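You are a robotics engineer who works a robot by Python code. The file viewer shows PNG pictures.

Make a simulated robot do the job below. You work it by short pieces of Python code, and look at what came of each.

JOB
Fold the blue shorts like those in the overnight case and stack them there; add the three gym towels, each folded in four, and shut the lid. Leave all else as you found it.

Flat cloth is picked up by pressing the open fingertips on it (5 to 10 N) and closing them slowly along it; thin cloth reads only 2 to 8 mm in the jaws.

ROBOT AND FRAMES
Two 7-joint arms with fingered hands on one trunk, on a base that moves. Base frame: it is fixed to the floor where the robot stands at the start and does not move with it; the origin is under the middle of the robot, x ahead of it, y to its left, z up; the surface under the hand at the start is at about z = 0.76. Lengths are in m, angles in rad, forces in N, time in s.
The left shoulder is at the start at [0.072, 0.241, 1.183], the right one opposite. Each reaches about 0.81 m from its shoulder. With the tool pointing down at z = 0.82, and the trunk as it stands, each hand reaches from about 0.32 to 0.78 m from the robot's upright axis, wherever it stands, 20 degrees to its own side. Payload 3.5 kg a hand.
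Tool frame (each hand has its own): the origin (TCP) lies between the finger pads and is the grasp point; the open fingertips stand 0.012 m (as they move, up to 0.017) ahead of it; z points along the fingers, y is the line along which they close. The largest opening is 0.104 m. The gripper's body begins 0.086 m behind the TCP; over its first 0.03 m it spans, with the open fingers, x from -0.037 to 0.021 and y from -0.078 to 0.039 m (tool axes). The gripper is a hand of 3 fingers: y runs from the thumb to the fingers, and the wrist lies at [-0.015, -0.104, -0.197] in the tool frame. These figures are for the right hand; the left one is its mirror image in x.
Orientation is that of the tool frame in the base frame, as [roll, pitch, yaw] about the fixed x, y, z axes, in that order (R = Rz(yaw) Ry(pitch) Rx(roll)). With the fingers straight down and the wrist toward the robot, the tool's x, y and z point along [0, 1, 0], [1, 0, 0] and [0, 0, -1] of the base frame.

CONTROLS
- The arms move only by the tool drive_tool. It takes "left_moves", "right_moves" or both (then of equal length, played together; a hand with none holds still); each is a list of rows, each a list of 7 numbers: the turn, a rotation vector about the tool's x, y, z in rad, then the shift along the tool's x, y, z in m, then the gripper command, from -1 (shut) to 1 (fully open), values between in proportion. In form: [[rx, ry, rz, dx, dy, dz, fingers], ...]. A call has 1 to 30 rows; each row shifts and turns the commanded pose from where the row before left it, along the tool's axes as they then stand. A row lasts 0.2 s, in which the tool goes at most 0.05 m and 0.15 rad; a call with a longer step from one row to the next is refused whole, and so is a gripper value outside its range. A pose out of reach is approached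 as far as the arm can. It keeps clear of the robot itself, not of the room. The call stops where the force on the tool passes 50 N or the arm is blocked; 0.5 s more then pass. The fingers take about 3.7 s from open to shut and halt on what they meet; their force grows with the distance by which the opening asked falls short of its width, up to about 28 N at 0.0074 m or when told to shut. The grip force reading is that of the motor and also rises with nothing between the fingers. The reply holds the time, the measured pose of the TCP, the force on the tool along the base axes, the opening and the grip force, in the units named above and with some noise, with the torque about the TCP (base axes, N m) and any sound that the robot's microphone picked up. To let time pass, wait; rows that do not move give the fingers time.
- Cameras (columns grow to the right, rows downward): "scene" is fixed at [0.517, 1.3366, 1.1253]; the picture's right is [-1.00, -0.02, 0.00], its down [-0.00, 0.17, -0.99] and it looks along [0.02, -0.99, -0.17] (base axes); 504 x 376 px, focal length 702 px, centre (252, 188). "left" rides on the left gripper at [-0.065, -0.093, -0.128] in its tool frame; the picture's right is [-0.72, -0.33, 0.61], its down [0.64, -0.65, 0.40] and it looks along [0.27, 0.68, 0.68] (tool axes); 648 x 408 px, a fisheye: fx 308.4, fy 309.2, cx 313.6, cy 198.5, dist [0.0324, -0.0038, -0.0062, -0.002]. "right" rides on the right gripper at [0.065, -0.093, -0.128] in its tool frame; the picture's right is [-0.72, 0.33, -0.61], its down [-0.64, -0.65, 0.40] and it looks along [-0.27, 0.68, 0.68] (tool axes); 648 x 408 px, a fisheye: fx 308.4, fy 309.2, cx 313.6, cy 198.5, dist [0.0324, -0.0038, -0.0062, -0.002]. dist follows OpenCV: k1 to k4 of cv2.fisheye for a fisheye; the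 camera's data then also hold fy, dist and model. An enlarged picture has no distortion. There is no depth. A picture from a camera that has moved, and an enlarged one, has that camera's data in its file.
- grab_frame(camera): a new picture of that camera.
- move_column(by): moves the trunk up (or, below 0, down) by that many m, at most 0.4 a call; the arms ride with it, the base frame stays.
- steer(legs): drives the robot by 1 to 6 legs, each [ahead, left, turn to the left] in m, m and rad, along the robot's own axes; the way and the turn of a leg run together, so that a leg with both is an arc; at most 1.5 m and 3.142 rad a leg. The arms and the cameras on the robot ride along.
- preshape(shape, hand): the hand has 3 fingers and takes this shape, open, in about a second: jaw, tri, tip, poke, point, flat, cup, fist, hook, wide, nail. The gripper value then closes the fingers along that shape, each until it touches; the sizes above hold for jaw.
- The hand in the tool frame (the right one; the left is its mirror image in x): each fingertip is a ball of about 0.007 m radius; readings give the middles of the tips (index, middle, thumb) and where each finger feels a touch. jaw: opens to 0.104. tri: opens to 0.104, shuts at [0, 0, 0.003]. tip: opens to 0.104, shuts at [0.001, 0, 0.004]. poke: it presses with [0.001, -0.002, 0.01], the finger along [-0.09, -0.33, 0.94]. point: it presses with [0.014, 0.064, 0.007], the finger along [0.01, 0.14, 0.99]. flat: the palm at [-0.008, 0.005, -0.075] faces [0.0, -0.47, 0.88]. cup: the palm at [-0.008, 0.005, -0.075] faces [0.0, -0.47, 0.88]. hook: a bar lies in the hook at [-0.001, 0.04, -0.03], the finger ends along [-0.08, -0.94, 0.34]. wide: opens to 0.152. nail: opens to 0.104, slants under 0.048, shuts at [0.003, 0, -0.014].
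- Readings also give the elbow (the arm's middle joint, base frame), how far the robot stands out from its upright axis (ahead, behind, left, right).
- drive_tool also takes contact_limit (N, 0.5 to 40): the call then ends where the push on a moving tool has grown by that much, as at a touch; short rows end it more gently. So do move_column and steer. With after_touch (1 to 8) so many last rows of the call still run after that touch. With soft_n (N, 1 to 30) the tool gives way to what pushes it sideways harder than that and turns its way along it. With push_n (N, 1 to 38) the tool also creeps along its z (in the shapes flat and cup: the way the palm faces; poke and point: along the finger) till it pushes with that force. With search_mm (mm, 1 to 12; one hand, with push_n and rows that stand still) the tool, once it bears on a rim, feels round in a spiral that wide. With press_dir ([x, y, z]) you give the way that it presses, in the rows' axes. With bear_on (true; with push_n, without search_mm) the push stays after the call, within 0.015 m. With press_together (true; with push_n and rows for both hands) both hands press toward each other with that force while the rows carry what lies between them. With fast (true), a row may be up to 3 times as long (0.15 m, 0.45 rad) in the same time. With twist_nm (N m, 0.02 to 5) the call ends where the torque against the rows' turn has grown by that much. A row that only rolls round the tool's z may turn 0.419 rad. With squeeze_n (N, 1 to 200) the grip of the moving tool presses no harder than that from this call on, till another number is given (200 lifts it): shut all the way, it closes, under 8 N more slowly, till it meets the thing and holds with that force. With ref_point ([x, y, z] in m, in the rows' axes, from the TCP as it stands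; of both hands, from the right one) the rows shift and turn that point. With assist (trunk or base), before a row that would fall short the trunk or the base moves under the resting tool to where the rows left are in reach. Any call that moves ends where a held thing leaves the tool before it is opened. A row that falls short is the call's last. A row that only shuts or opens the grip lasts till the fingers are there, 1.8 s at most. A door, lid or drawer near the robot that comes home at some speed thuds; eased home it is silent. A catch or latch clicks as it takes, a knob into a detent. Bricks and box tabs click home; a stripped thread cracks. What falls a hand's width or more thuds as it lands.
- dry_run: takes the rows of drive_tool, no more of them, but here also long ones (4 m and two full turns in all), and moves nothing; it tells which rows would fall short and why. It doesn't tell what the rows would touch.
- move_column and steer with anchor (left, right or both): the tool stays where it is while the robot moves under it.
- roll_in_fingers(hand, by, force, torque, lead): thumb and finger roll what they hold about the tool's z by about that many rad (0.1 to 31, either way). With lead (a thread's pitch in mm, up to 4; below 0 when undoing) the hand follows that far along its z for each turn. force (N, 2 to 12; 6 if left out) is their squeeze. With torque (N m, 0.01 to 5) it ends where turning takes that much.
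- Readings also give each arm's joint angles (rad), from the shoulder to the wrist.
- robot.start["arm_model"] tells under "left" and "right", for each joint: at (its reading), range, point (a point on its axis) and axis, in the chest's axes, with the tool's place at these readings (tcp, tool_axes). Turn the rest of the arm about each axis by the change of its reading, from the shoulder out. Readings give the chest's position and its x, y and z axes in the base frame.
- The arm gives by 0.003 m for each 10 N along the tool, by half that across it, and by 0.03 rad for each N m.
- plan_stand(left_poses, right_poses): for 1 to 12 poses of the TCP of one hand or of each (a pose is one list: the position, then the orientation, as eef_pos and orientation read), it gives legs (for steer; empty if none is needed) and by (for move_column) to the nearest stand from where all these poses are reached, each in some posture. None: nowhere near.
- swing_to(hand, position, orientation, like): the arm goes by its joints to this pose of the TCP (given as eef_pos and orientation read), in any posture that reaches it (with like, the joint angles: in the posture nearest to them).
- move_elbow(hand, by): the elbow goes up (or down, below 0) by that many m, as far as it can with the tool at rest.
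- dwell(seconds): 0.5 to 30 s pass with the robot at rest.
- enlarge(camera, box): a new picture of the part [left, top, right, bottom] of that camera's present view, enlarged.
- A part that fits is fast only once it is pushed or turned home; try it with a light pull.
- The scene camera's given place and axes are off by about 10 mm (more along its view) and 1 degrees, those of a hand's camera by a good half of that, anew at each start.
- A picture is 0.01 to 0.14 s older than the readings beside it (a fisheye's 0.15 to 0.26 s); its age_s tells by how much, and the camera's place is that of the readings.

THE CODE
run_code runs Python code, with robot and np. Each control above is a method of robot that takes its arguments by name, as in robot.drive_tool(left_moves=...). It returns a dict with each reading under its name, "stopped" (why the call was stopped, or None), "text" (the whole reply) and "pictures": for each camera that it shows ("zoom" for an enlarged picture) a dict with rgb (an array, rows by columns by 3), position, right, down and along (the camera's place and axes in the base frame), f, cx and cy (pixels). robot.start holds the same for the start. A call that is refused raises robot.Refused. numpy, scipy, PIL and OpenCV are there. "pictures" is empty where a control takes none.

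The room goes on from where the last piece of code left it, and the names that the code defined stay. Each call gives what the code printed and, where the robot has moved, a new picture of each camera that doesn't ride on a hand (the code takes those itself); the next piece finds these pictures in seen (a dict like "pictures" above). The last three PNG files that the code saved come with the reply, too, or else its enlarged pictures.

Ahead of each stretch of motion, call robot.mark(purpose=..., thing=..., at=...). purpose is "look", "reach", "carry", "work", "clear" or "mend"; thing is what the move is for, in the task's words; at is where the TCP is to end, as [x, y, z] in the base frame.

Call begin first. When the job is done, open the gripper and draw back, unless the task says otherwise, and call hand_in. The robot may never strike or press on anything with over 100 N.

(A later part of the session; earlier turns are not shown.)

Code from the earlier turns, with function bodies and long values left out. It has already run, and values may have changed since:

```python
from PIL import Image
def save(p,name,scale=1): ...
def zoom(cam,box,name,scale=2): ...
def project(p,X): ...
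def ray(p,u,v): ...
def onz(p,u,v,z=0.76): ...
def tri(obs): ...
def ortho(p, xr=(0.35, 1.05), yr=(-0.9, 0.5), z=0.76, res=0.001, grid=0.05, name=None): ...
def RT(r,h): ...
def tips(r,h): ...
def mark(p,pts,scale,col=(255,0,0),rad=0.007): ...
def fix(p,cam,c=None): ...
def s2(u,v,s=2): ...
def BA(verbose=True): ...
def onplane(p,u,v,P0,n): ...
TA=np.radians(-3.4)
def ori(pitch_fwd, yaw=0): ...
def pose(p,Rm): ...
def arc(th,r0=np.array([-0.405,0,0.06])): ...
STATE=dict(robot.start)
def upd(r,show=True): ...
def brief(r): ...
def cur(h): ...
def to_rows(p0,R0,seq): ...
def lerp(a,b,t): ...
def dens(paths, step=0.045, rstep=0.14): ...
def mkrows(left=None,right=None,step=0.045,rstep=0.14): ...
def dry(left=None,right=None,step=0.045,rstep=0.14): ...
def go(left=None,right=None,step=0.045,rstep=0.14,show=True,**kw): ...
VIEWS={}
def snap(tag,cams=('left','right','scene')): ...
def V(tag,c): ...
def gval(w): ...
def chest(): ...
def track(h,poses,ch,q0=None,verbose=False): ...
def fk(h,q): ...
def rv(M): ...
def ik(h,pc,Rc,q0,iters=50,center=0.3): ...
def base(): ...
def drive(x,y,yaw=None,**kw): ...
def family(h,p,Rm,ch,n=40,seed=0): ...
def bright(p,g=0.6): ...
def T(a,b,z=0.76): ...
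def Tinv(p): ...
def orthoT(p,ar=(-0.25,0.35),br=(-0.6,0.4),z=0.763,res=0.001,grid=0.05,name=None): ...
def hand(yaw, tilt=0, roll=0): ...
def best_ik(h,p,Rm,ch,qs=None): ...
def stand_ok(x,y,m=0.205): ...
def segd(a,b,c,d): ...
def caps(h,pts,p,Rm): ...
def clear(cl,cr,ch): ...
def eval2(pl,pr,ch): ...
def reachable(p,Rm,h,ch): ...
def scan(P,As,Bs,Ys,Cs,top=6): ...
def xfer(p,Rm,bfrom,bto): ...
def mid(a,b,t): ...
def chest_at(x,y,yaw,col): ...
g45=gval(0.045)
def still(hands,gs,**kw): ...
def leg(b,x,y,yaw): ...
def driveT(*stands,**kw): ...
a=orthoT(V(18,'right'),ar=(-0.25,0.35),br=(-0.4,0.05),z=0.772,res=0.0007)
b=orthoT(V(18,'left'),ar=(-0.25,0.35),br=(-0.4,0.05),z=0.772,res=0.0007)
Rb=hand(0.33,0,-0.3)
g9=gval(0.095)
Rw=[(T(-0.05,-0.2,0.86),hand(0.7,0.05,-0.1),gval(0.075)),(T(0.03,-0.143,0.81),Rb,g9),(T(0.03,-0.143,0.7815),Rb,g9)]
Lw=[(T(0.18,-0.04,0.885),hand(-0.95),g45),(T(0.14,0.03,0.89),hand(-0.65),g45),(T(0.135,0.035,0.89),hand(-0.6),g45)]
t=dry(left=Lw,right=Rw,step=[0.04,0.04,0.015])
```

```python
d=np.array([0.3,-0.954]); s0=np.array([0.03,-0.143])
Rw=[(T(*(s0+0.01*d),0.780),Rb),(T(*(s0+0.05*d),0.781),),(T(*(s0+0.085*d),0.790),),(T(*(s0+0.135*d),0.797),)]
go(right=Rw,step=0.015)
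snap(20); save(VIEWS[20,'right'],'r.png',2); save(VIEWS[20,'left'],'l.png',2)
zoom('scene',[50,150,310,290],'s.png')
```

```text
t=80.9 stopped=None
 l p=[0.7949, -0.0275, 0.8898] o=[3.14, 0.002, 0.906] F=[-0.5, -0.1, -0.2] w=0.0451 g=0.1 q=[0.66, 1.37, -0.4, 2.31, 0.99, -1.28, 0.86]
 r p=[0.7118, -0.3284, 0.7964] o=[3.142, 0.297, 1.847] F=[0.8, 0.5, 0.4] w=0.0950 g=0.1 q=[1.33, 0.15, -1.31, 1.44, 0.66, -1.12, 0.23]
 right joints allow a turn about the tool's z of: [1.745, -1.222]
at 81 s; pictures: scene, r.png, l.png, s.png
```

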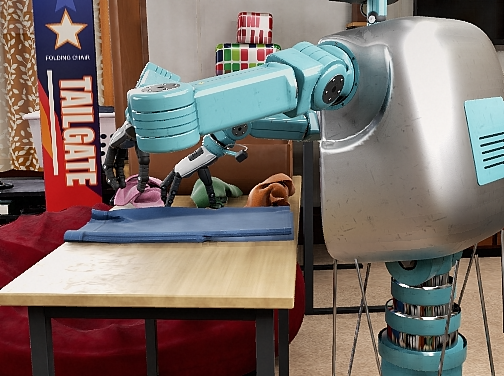

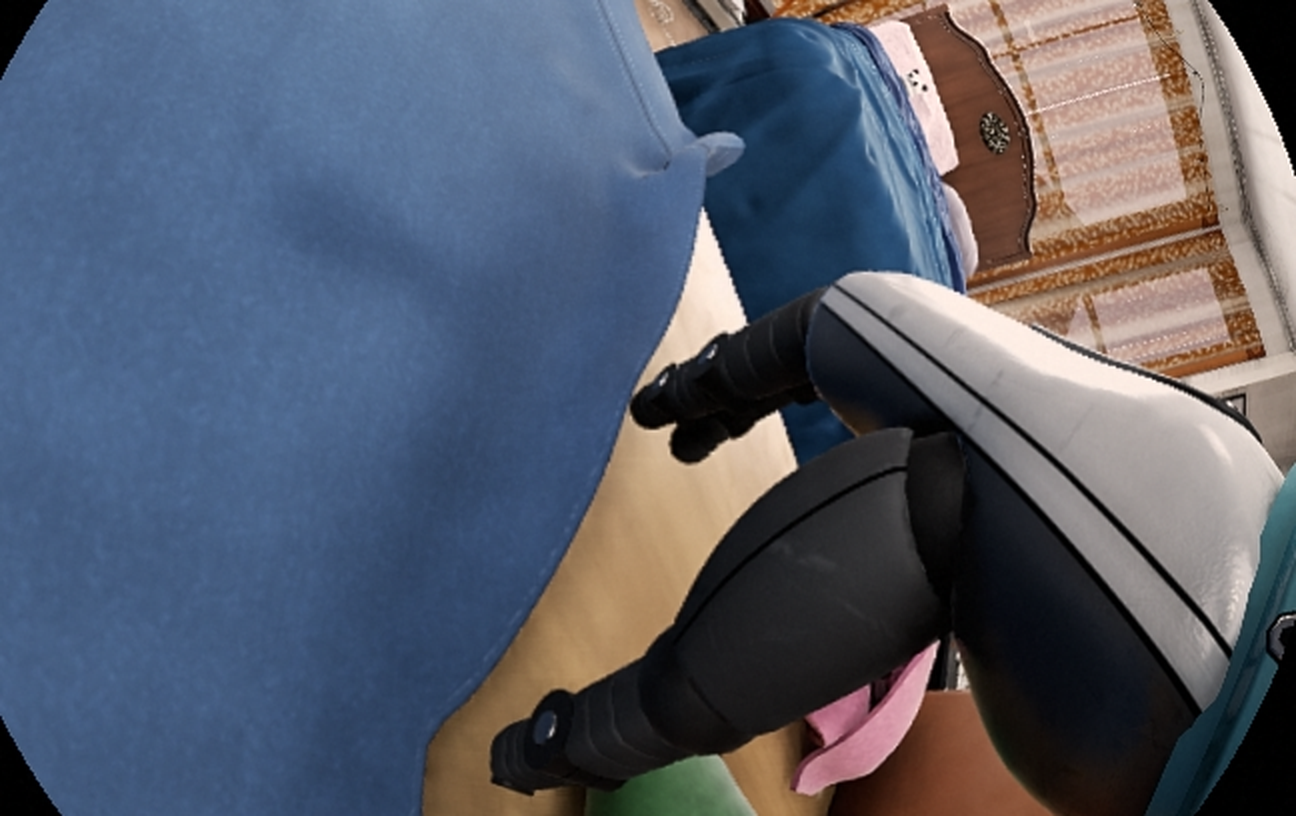

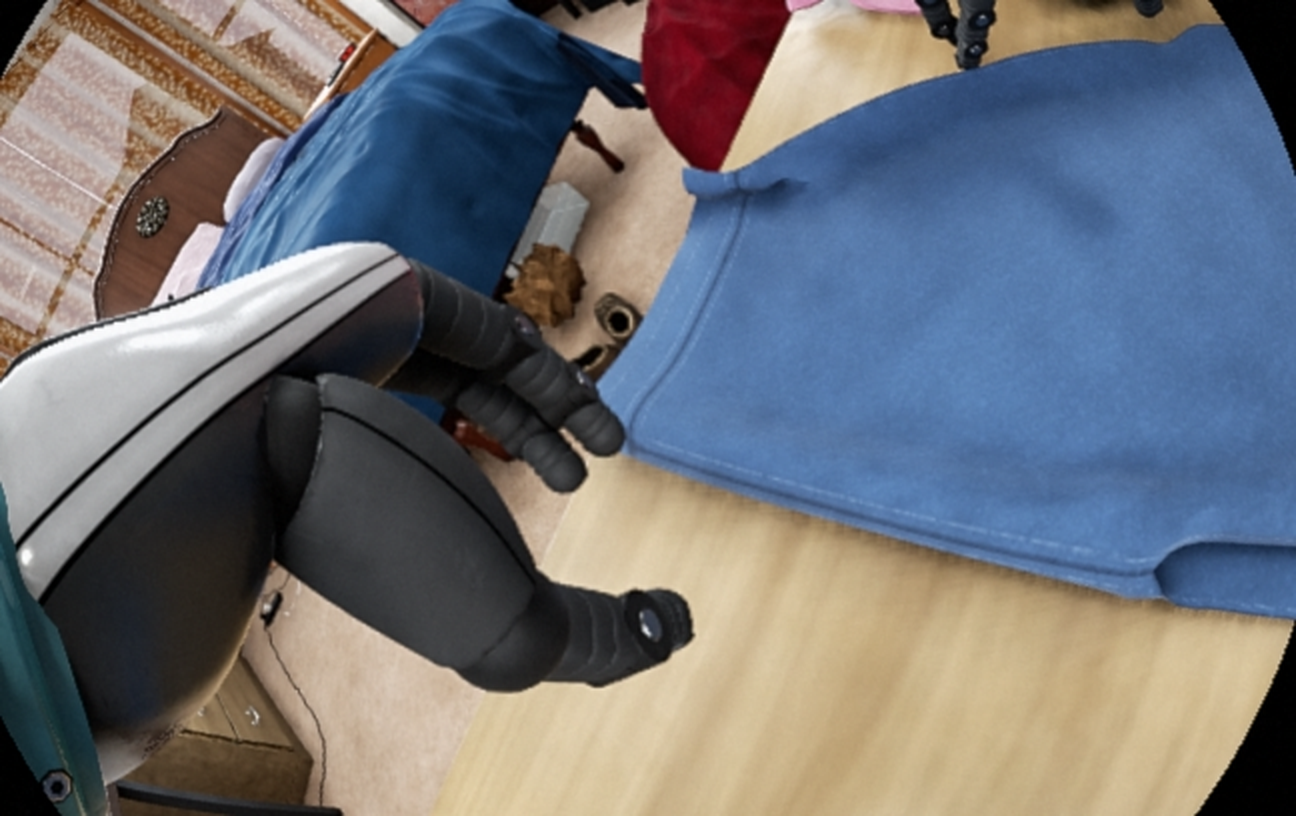

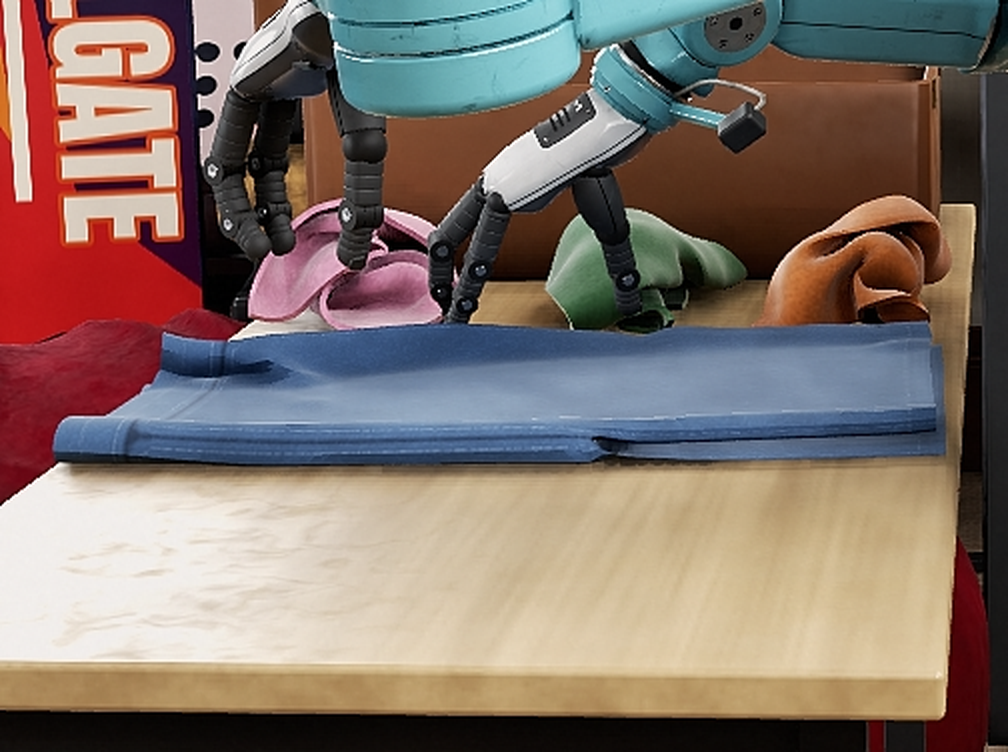

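```python
Rs=hand(-1.0,0.35); gs=gval(0.02)
def lowest(Rm,h,w):
    s=1 if h=='right' else -1; y=w/2+0.0075
    return min((Rm@np.array(t))[2] for t in([0.006*s,y,0.004],[-0.011*s,y,0.004],[0,-y,0.003]))-0.007
zl=0.769-lowest(Rs,'left',0.02); print(zl)
Lw=[(T(0.245,-0.08,0.83),Rs,gs),(T(0.255,-0.115,zl+0.002),),(T(0.255,-0.16,zl+0.002),),(T(0.255,-0.205,zl+0.003),),(T(0.24,-0.2,0.85),)]
Rw=[(T(0.03,-0.29,0.86),hand(0.2,0,-0.1),gval(0.08)),(T(0.0,-0.30,0.89),hand(0.1),gval(0.06)),(None,),(None,),(None,)]
stp=[0.04,0.02,0.012,0.012,0.03]
t=dry(left=Lw,right=Rw,step=stp)
if t.startswith('every'):
    robot.mark(purpose='work',thing='blue shorts, smooth the waist corner',at=list(T(0.255,-0.205,zl)))
    go(left=Lw,right=Rw,step=stp)
    snap(21); save(VIEWS[21,'right'],'r.png',2); save(VIEWS[21,'left'],'l.png',2)
    zoom('scene',[50,150,310,290],'s.png')
```

```text
0.7848188297690125
19 rows: every row is in reach
left fingertips at the last pose, as now bent (base frame): [[0.895, -0.297, 0.857], [0.909, -0.288, 0.857], [0.872, -0.245, 0.838]]
right fingertips at the last pose, as now bent (base frame): [[0.693, -0.346, 0.887], [0.694, -0.363, 0.887], [0.585, -0.356, 0.887]]
t=85.2 stopped=None
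 l p=[0.8854, -0.2679, 0.8502] o=[2.791, 0.0, 0.515] F=[-0.2, 0.5, -0.8] w=0.0189 g=0.1 q=[1.02, 0.63, -0.68, 1.55, 0.75, -0.87, 0.2]
 r p=[0.6398, -0.3534, 0.89] o=[3.14, 0.002, 1.607] F=[0.3, 0.0, 0.4] w=0.0612 g=0.1 q=[1.37, 0.38, -1.08, 1.77, 0.92, -1.37, 0.48]
 left joints allow a turn about the tool's z of: [1.396, -2.443] | right joints allow a turn about the tool's z of: [2.618, -1.92]
at 85 s; pictures: scene, r.png, l.png, s.png
```

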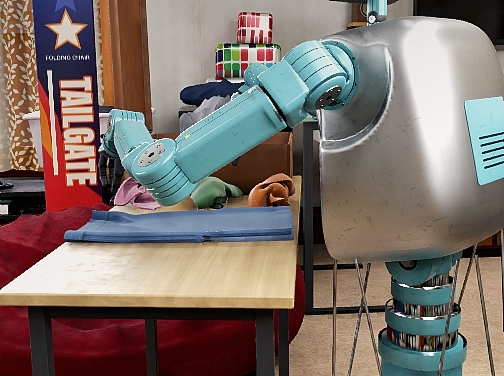

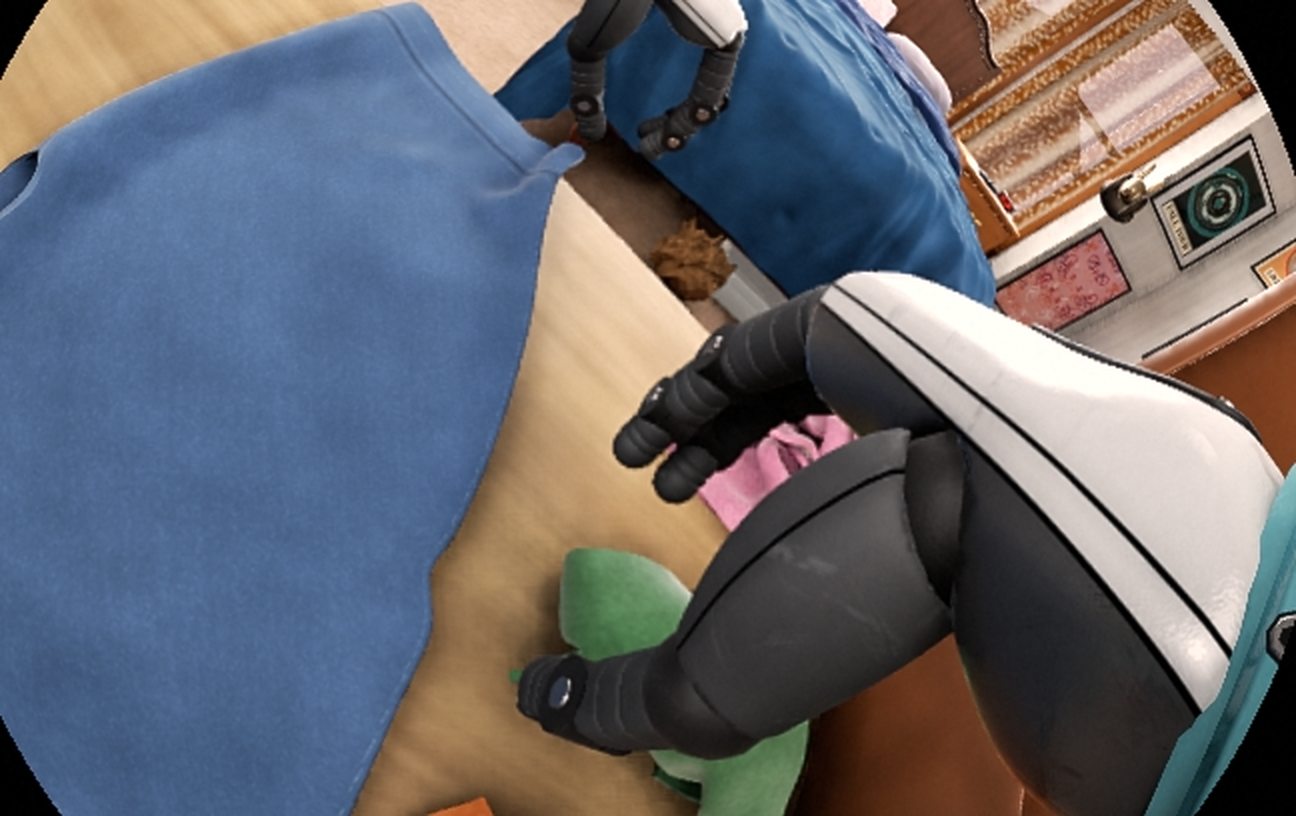

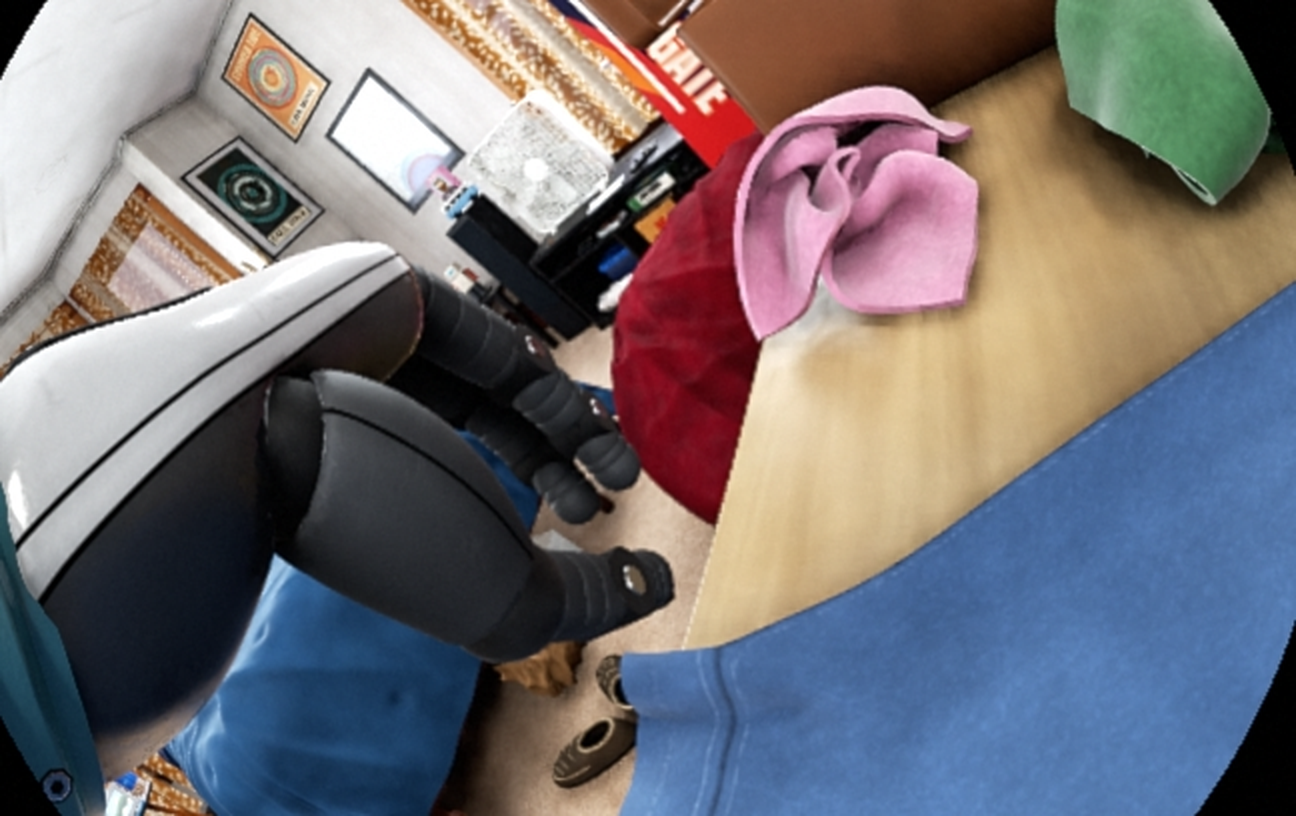

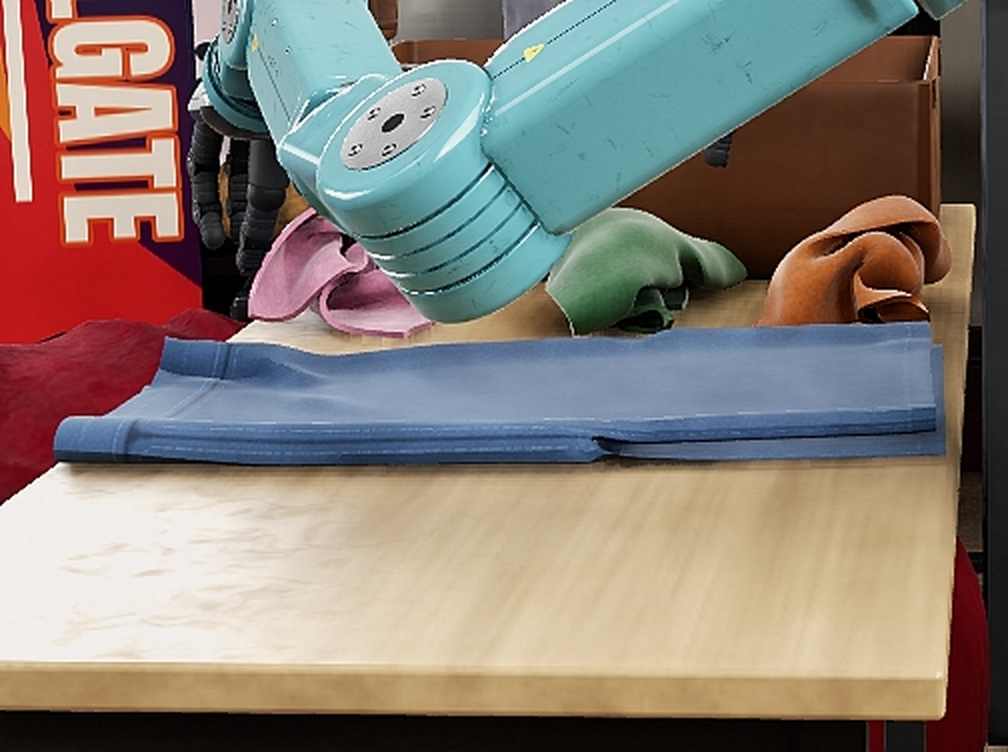

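```python
Pp={'left':(T(0.02,-0.025,0.776),hand(0)),'right':(T(0.02,-0.255,0.776),hand(0))}
for a_ in(-0.46,-0.5,-0.54):
    print(a_,[np.round(eval2(*[(p+[0,0,dz],Rm) for p,Rm in(Pp['left'],Pp['right'])],chest_at(*T(a_,-0.14)[:2],TA,col))[:2],2) for dz,col in((0,-0.08),(0.1,-0.08),(0.2,-0.08),(0.42,0.12),(0.42,0.2))])
robot.mark(purpose='reach',thing='blue shorts, cross fold line',at=list(T(0.02,-0.255,0.776)))
driveT((-0.50,-0.14,0.0))
snap(22)
a=orthoT(V(22,'right'),ar=(-0.25,0.35),br=(-0.4,0.05),z=0.768,res=0.0007);b=orthoT(V(22,'left'),ar=(-0.25,0.35),br=(-0.4,0.05),z=0.768,res=0.0007);c=orthoT(V(21,'right'),ar=(-0.25,0.35),br=(-0.4,0.05),z=0.768,res=0.0007)
Image.fromarray(np.hstack([a,c])).save('a.png');Image.fromarray(b).save('b.png')
```

```text
-0.46 [array([0.29, 0.06]), array([0.24, 0.06]), array([0.16, 0.06]), array([0.24, 0.06]), array([0.36, 0.06])]
-0.5 [array([0.36, 0.06]), array([0.33, 0.06]), array([0.22, 0.06]), array([0.31, 0.06]), array([0.44, 0.06])]
-0.54 [array([0.43, 0.06]), array([0.41, 0.06]), array([0.29, 0.06]), array([0.38, 0.06]), array([0.29, 0.06])]
t=87.3 stopped=None
 l p=[0.8516, 0.0137, 0.8499] o=[2.791, 0.0, 1.147] F=[-1.1, 0.3, -0.7] w=0.0189 g=0.0 q=[1.02, 0.63, -0.68, 1.55, 0.76, -0.87, 0.2]
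 r p=[0.7041, -0.2003, 0.8902] o=[3.14, 0.004, 2.241] F=[0.3, -0.6, 0.1] w=0.0614 g=0.2 q=[1.38, 0.38, -1.08, 1.78, 0.92, -1.37, 0.49]
 base T [-0.4985 -0.1368] 0.012341194567807204 hands T [0.1902 0.0795 0.8499] [ 0.0557 -0.1428  0.8902]
at 87 s; pictures: scene, a.png, b.png
```

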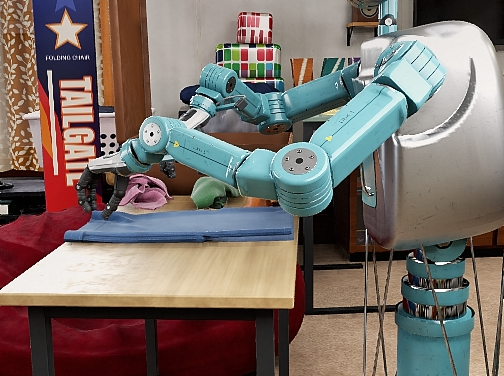

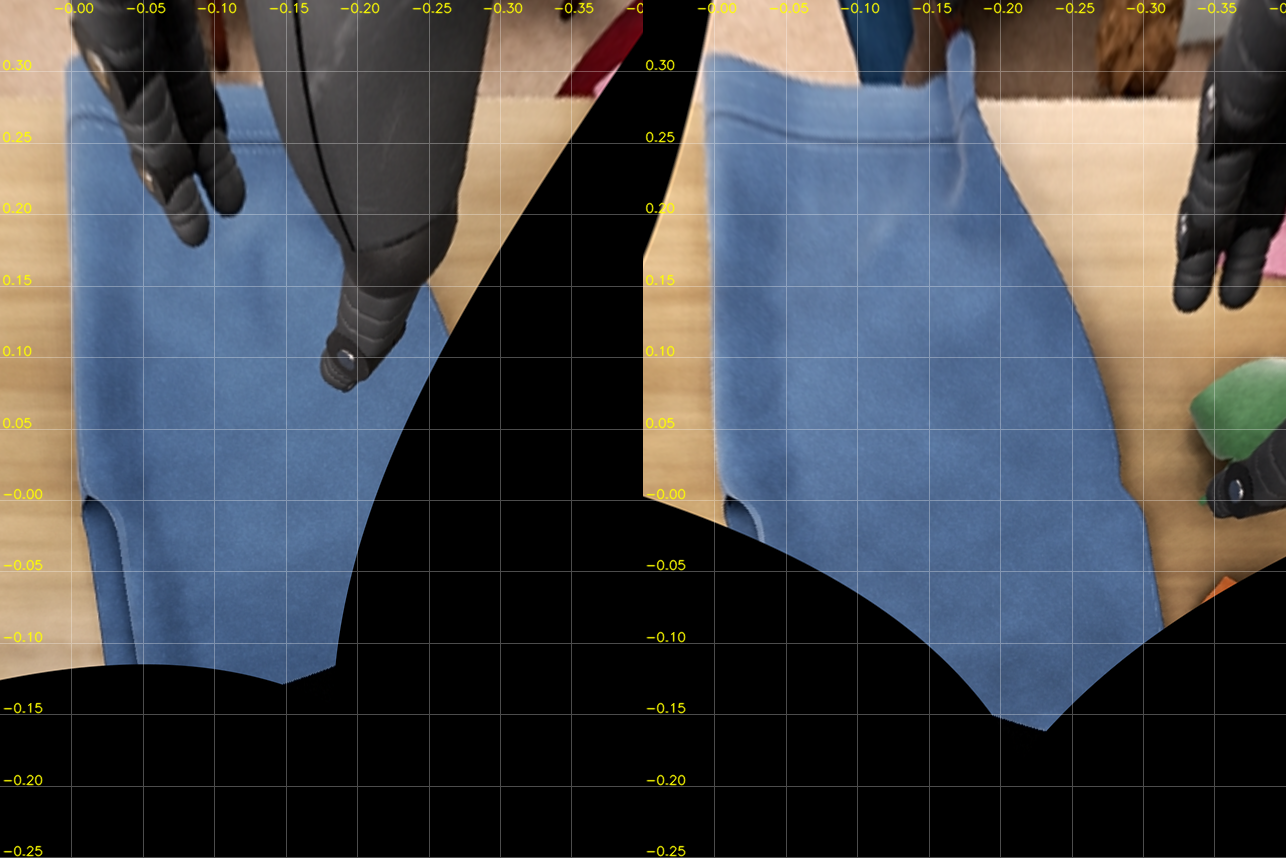

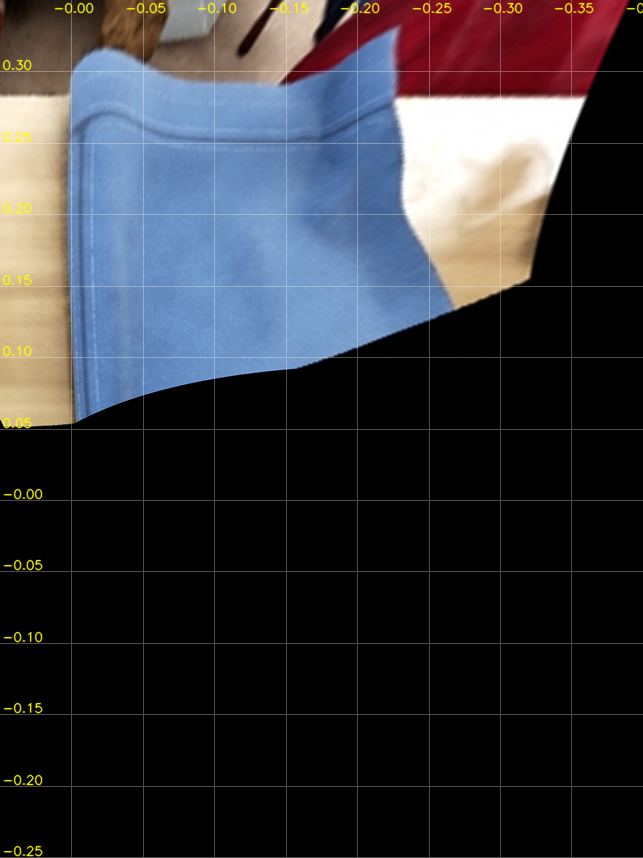

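```python
g6=gval(0.06); GL=T(0.018,-0.043,0.779); GR=T(0.024,-0.255,0.779); Rg=hand(0.03)
robot.mark(purpose='reach',thing='blue shorts, cross fold line',at=list(GR))
go(left=[(GL+[0.03,0.02,0.055],hand(-0.03,0.05),g6),(GL+[0,0,0.025],Rg),(GL+[0,0,0.003],)],right=[(GR+[0.005,0.02,0.06],hand(0.15),g6),(GR+[0,0,0.025],Rg),(GR+[0,0,0.003],)],step=[0.04,0.025,0.012])
robot.mark(purpose='work',thing='blue shorts, pinch the cross fold line',at=list(GR))
still(['left','right'],[g6]*4,push_n=9)
still(['left','right'],list(np.linspace(g6,-1,13)[1:])+[-1],push_n=9)
snap(23); save(VIEWS[23,'right'],'r.png',2); save(VIEWS[23,'left'],'l.png',2)
zoom('scene',[120,185,270,260],'s.png')
```

```text
t=90.1 stopped=None
 l p=[0.6722, -0.0985, 0.7822] o=[3.142, 0.0, 1.541] F=[-0.5, 0.2, 0.7] w=0.0579 g=0.0 q=[0.85, 0.36, -0.9, 2.0, 0.2, -1.7, 0.97]
 r p=[0.665, -0.3096, 0.782] o=[3.142, 0.002, 1.546] F=[0.4, -0.3, 1.3] w=0.0614 g=0.1 q=[1.07, 0.61, -1.14, 2.05, 0.43, -1.54, 1.17]
 left joints allow a turn about the tool's z of: [3.84, -0.524] | right joints allow a turn about the tool's z of: [1.92, -3.84] | the right forearm leant on something, up to 17 N
t=91.4 stopped=None
 l p=[0.6723, -0.0991, 0.7755] o=[3.135, 0.0, 1.541] F=[-0.5, 0.5, 7.9] w=0.0598 g=0.1 q=[0.83, 0.37, -0.91, 1.99, 0.18, -1.68, 0.97]
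 r p=[0.6649, -0.3098, 0.775] o=[3.136, 0.0, 1.546] F=[0.5, 0.1, 7.6] w=0.0614 g=0.1 q=[1.05, 0.61, -1.15, 2.04, 0.41, -1.52, 1.17]
 left joints allow a turn about the tool's z of: [3.84, -0.524] | right joints allow a turn about the tool's z of: [0.698, -3.84] | the right forearm leant on something, up to 13 N
t=97.1 stopped=None
 l p=[0.6731, -0.0997, 0.7749] o=[3.131, 0.002, 1.543] F=[2.3, -0.4, 8.8] w=0.0119 g=28.3 q=[0.83, 0.37, -0.91, 1.99, 0.18, -1.67, 0.97]
 r p=[0.6655, -0.309, 0.7745] o=[3.136, -0.005, 1.538] F=[0.2, 1.9, 10.6] w=0.0095 g=27.8 q=[1.05, 0.61, -1.15, 2.03, 0.4, -1.52, 1.18]
 left joints allow a turn about the tool's z of: [3.84, -0.524] | right joints allow a turn about the tool's z of: [0.698, -3.84] | the right forearm leant on something, up to 9 N
at 98 s; pictures: scene, r.png, l.png, s.png
```

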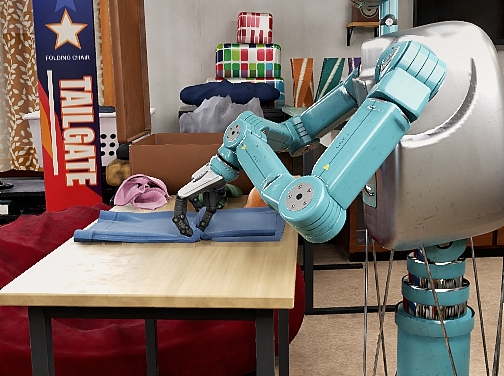

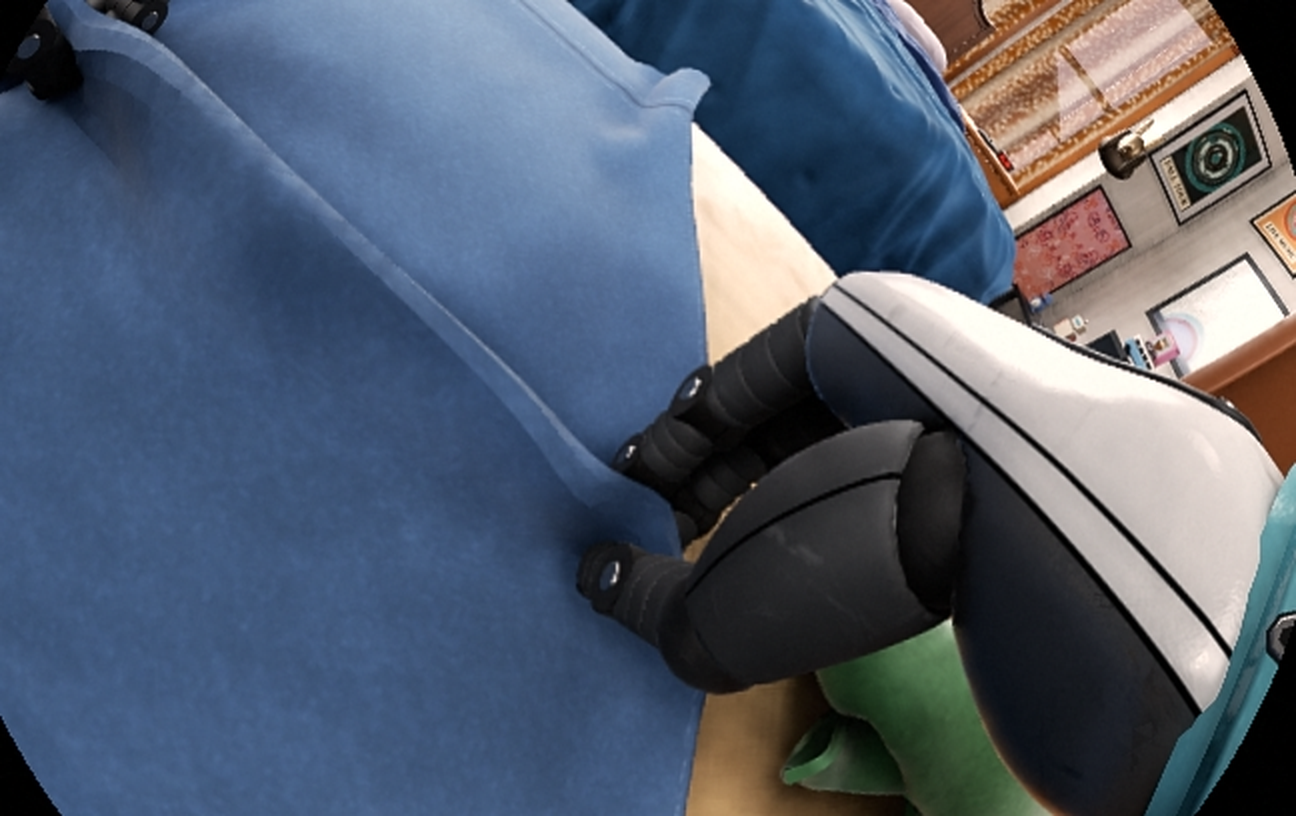

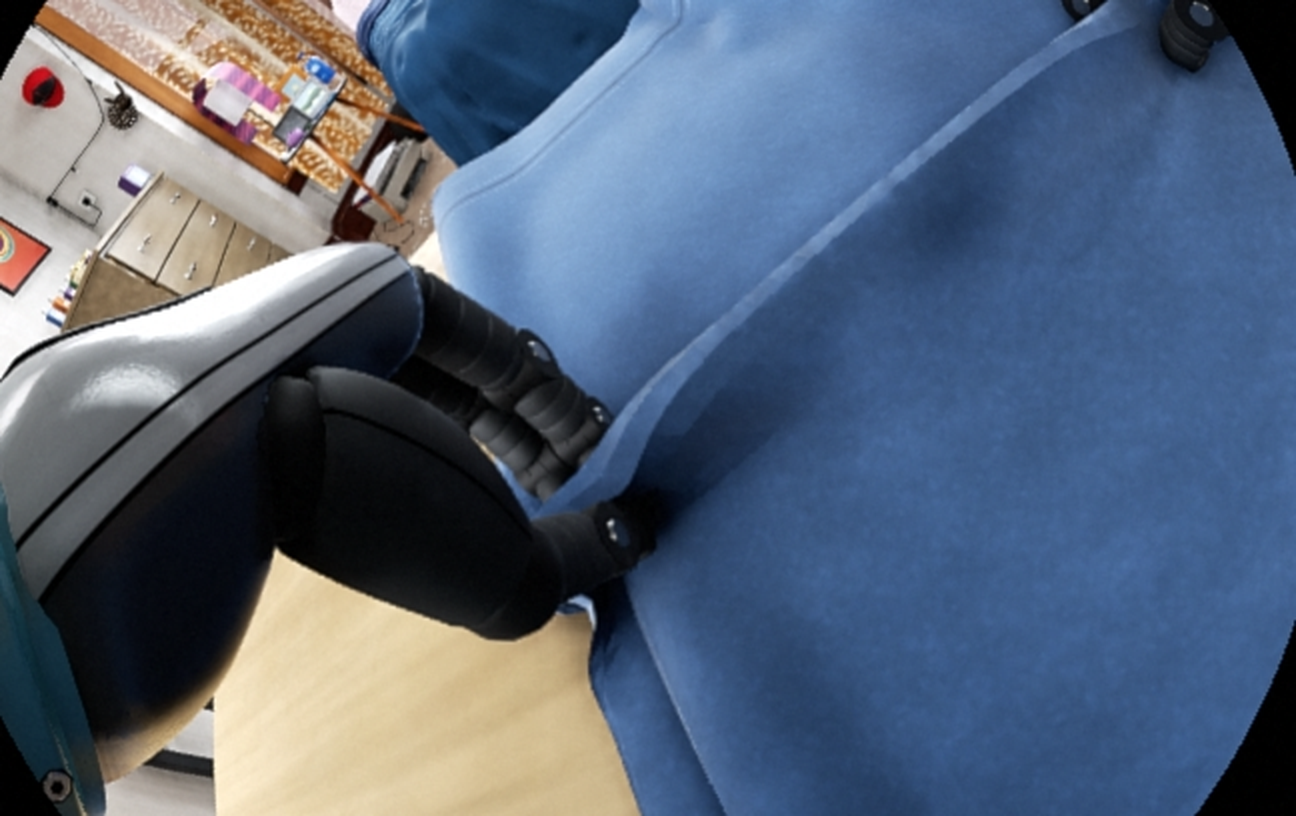

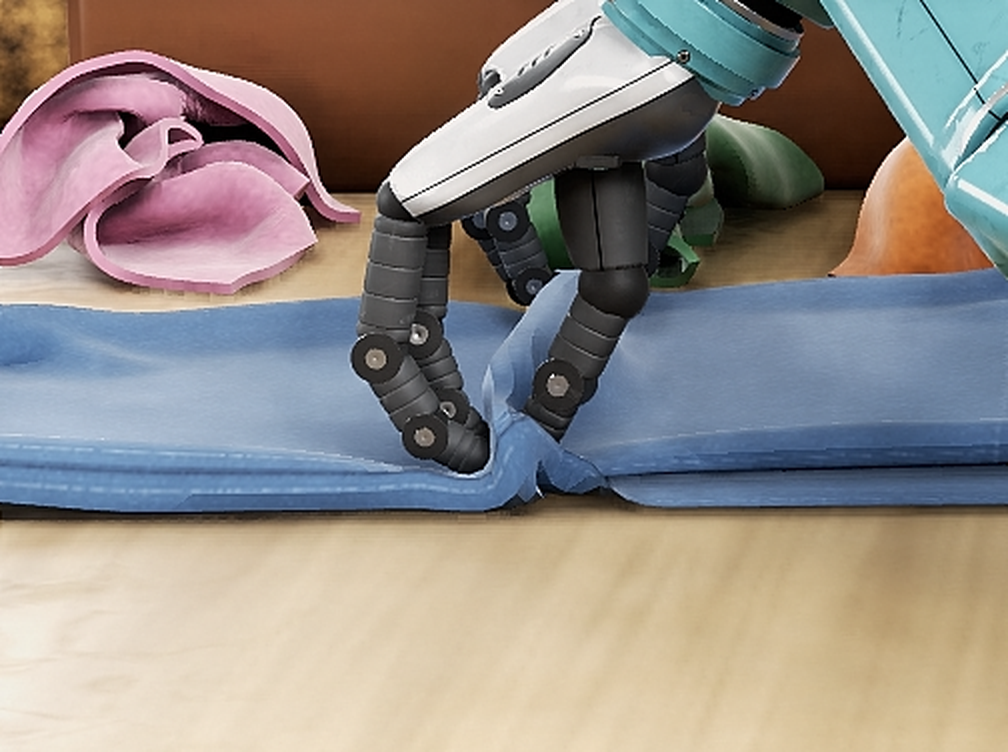

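```python
print('elbow',STATE['right_elbow'],Tinv(STATE['right_elbow']))
robot.mark(purpose='carry',thing='blue shorts',at=list(T(0.02,-0.85,0.82)))
upd(robot.move_column(by=0.12))
snap(24); save(VIEWS[24,'right'],'r.png',2); save(VIEWS[24,'left'],'l.png',2)
zoom('scene',[60,120,310,280],'s.png')
```

```text
elbow [0.435, -0.569, 0.93] [-0.1911 -0.5269  0.93  ]
t=99.6 stopped=None
 l p=[0.6727, -0.1001, 0.888] o=[3.138, 0.002, 1.539] F=[-0.1, -0.7, -0.9] w=0.0046 g=27.4 q=[0.6, 0.15, -0.63, 1.82, 0.01, -1.6, 0.66]
 r p=[0.6655, -0.3108, 0.888] o=[3.142, -0.004, 1.538] F=[0.4, 0.5, -1.4] w=0.0062 g=28.2 q=[0.69, 0.38, -0.75, 1.87, 0.23, -1.54, 0.79]
at 100 s; pictures: scene, r.png, l.png, s.png
```

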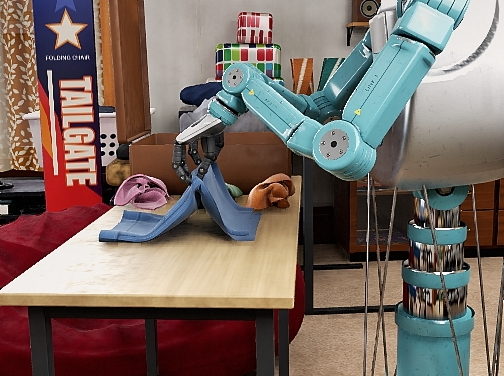

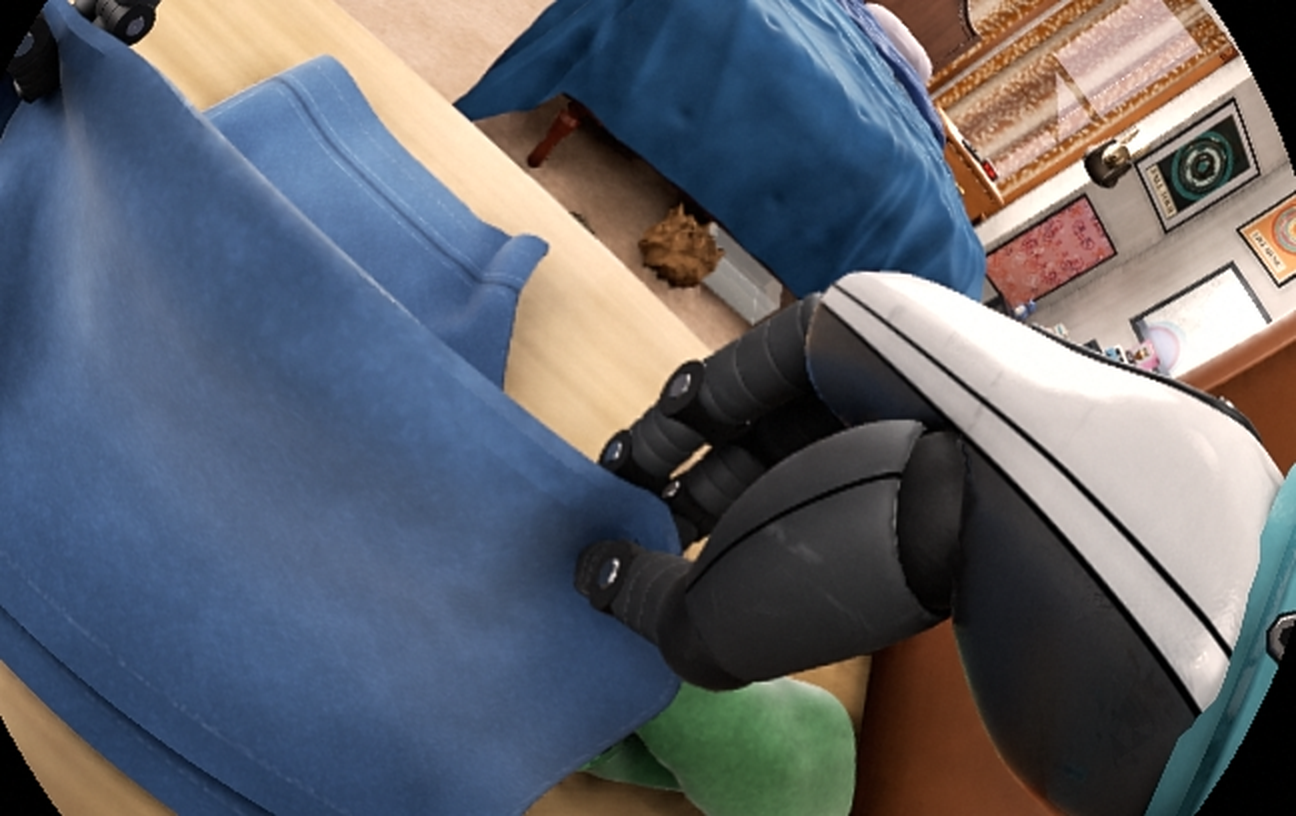

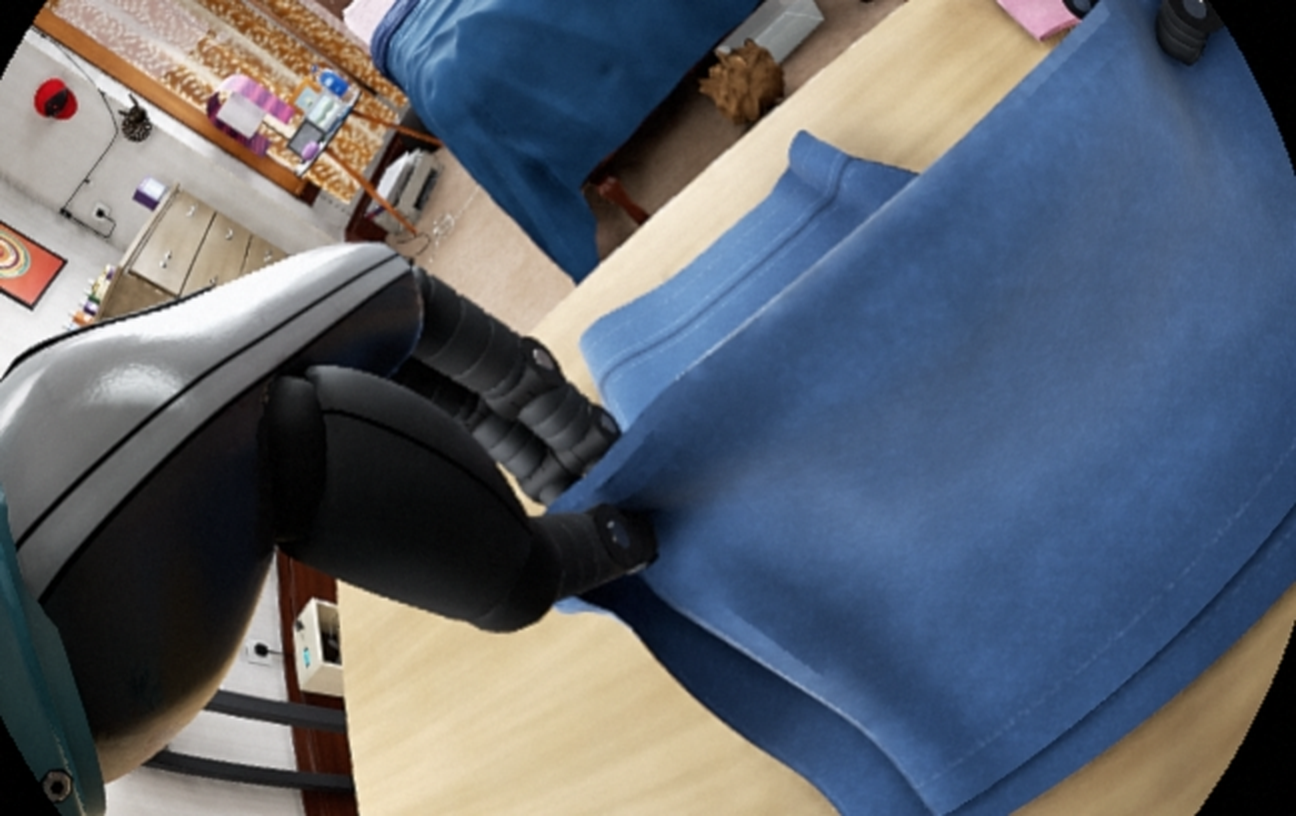

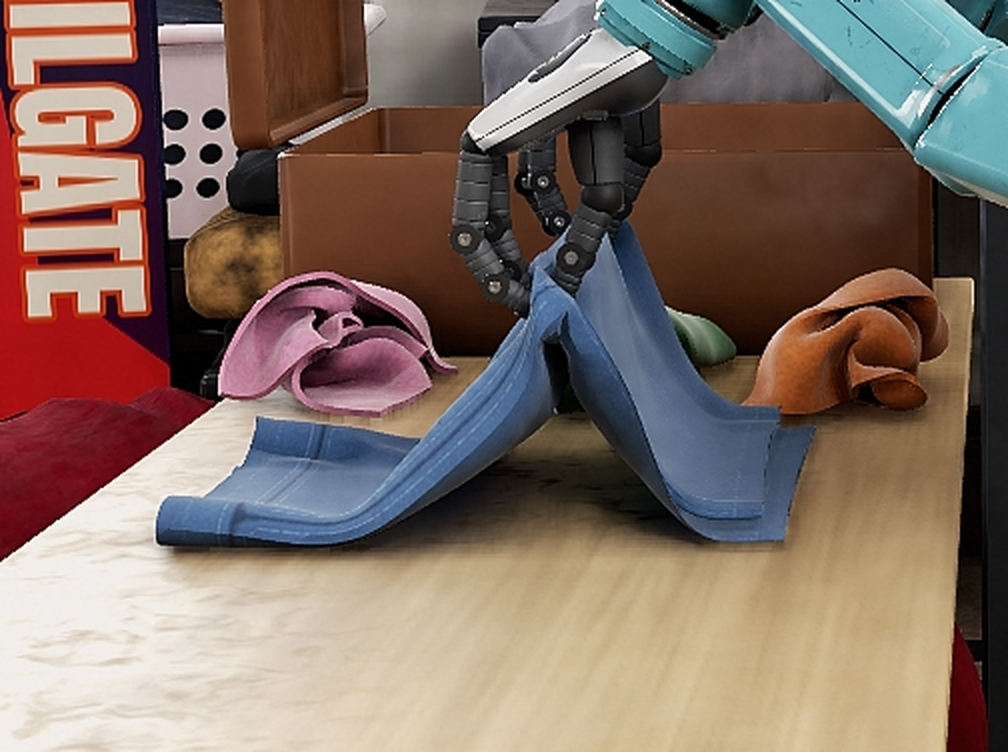

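```python
upd(robot.move_column(by=0.17))
pl,pr=cur('left')[0],cur('right')[0]; dz=1.2-pl[2]
go(left=[(pl+[-0.01,0,dz],)],right=[(pr+[-0.01,0,dz],)],step=0.03)
snap(25); save(VIEWS[25,'right'],'r.png',2)
zoom('scene',[100,0,360,220],'s.png')
print(STATE['left_elbow'],STATE['right_elbow'],STATE['chest position'])
```

```text
t=102.4 stopped=None
 l p=[0.6732, -0.1001, 1.0575] o=[3.14, 0.002, 1.539] F=[-0.3, -0.6, -0.5] w=0.0044 g=27.8 q=[0.49, -0.02, -0.45, 1.68, -0.1, -1.53, 0.45]
 r p=[0.6657, -0.3104, 1.0581] o=[3.142, -0.004, 1.538] F=[0.5, 0.9, -0.9] w=0.0062 g=27.8 q=[0.55, 0.19, -0.54, 1.72, 0.11, -1.52, 0.55]
t=104.6 stopped=None
 l p=[0.6623, -0.0992, 1.2015] o=[-3.14, 0.0, 1.539] F=[-0.1, -1.3, -1.1] w=0.0044 g=28.2 q=[0.95, 0.22, -0.72, 1.84, 0.36, -1.9, 0.8]
 r p=[0.656, -0.3106, 1.202] o=[3.14, -0.004, 1.538] F=[0.9, 1.0, -0.6] w=0.0062 g=28.6 q=[0.86, 0.23, -0.56, 1.88, 0.32, -1.9, 0.63]
 left joints allow a turn about the tool's z of: [2.443, -2.094] | right joints allow a turn about the tool's z of: [2.269, -2.443]
[0.445, 0.111, 1.23] [0.405, -0.471, 1.212] [0.1621, -0.1648, 1.3943]
at 106 s; pictures: scene, r.png, s.png
```

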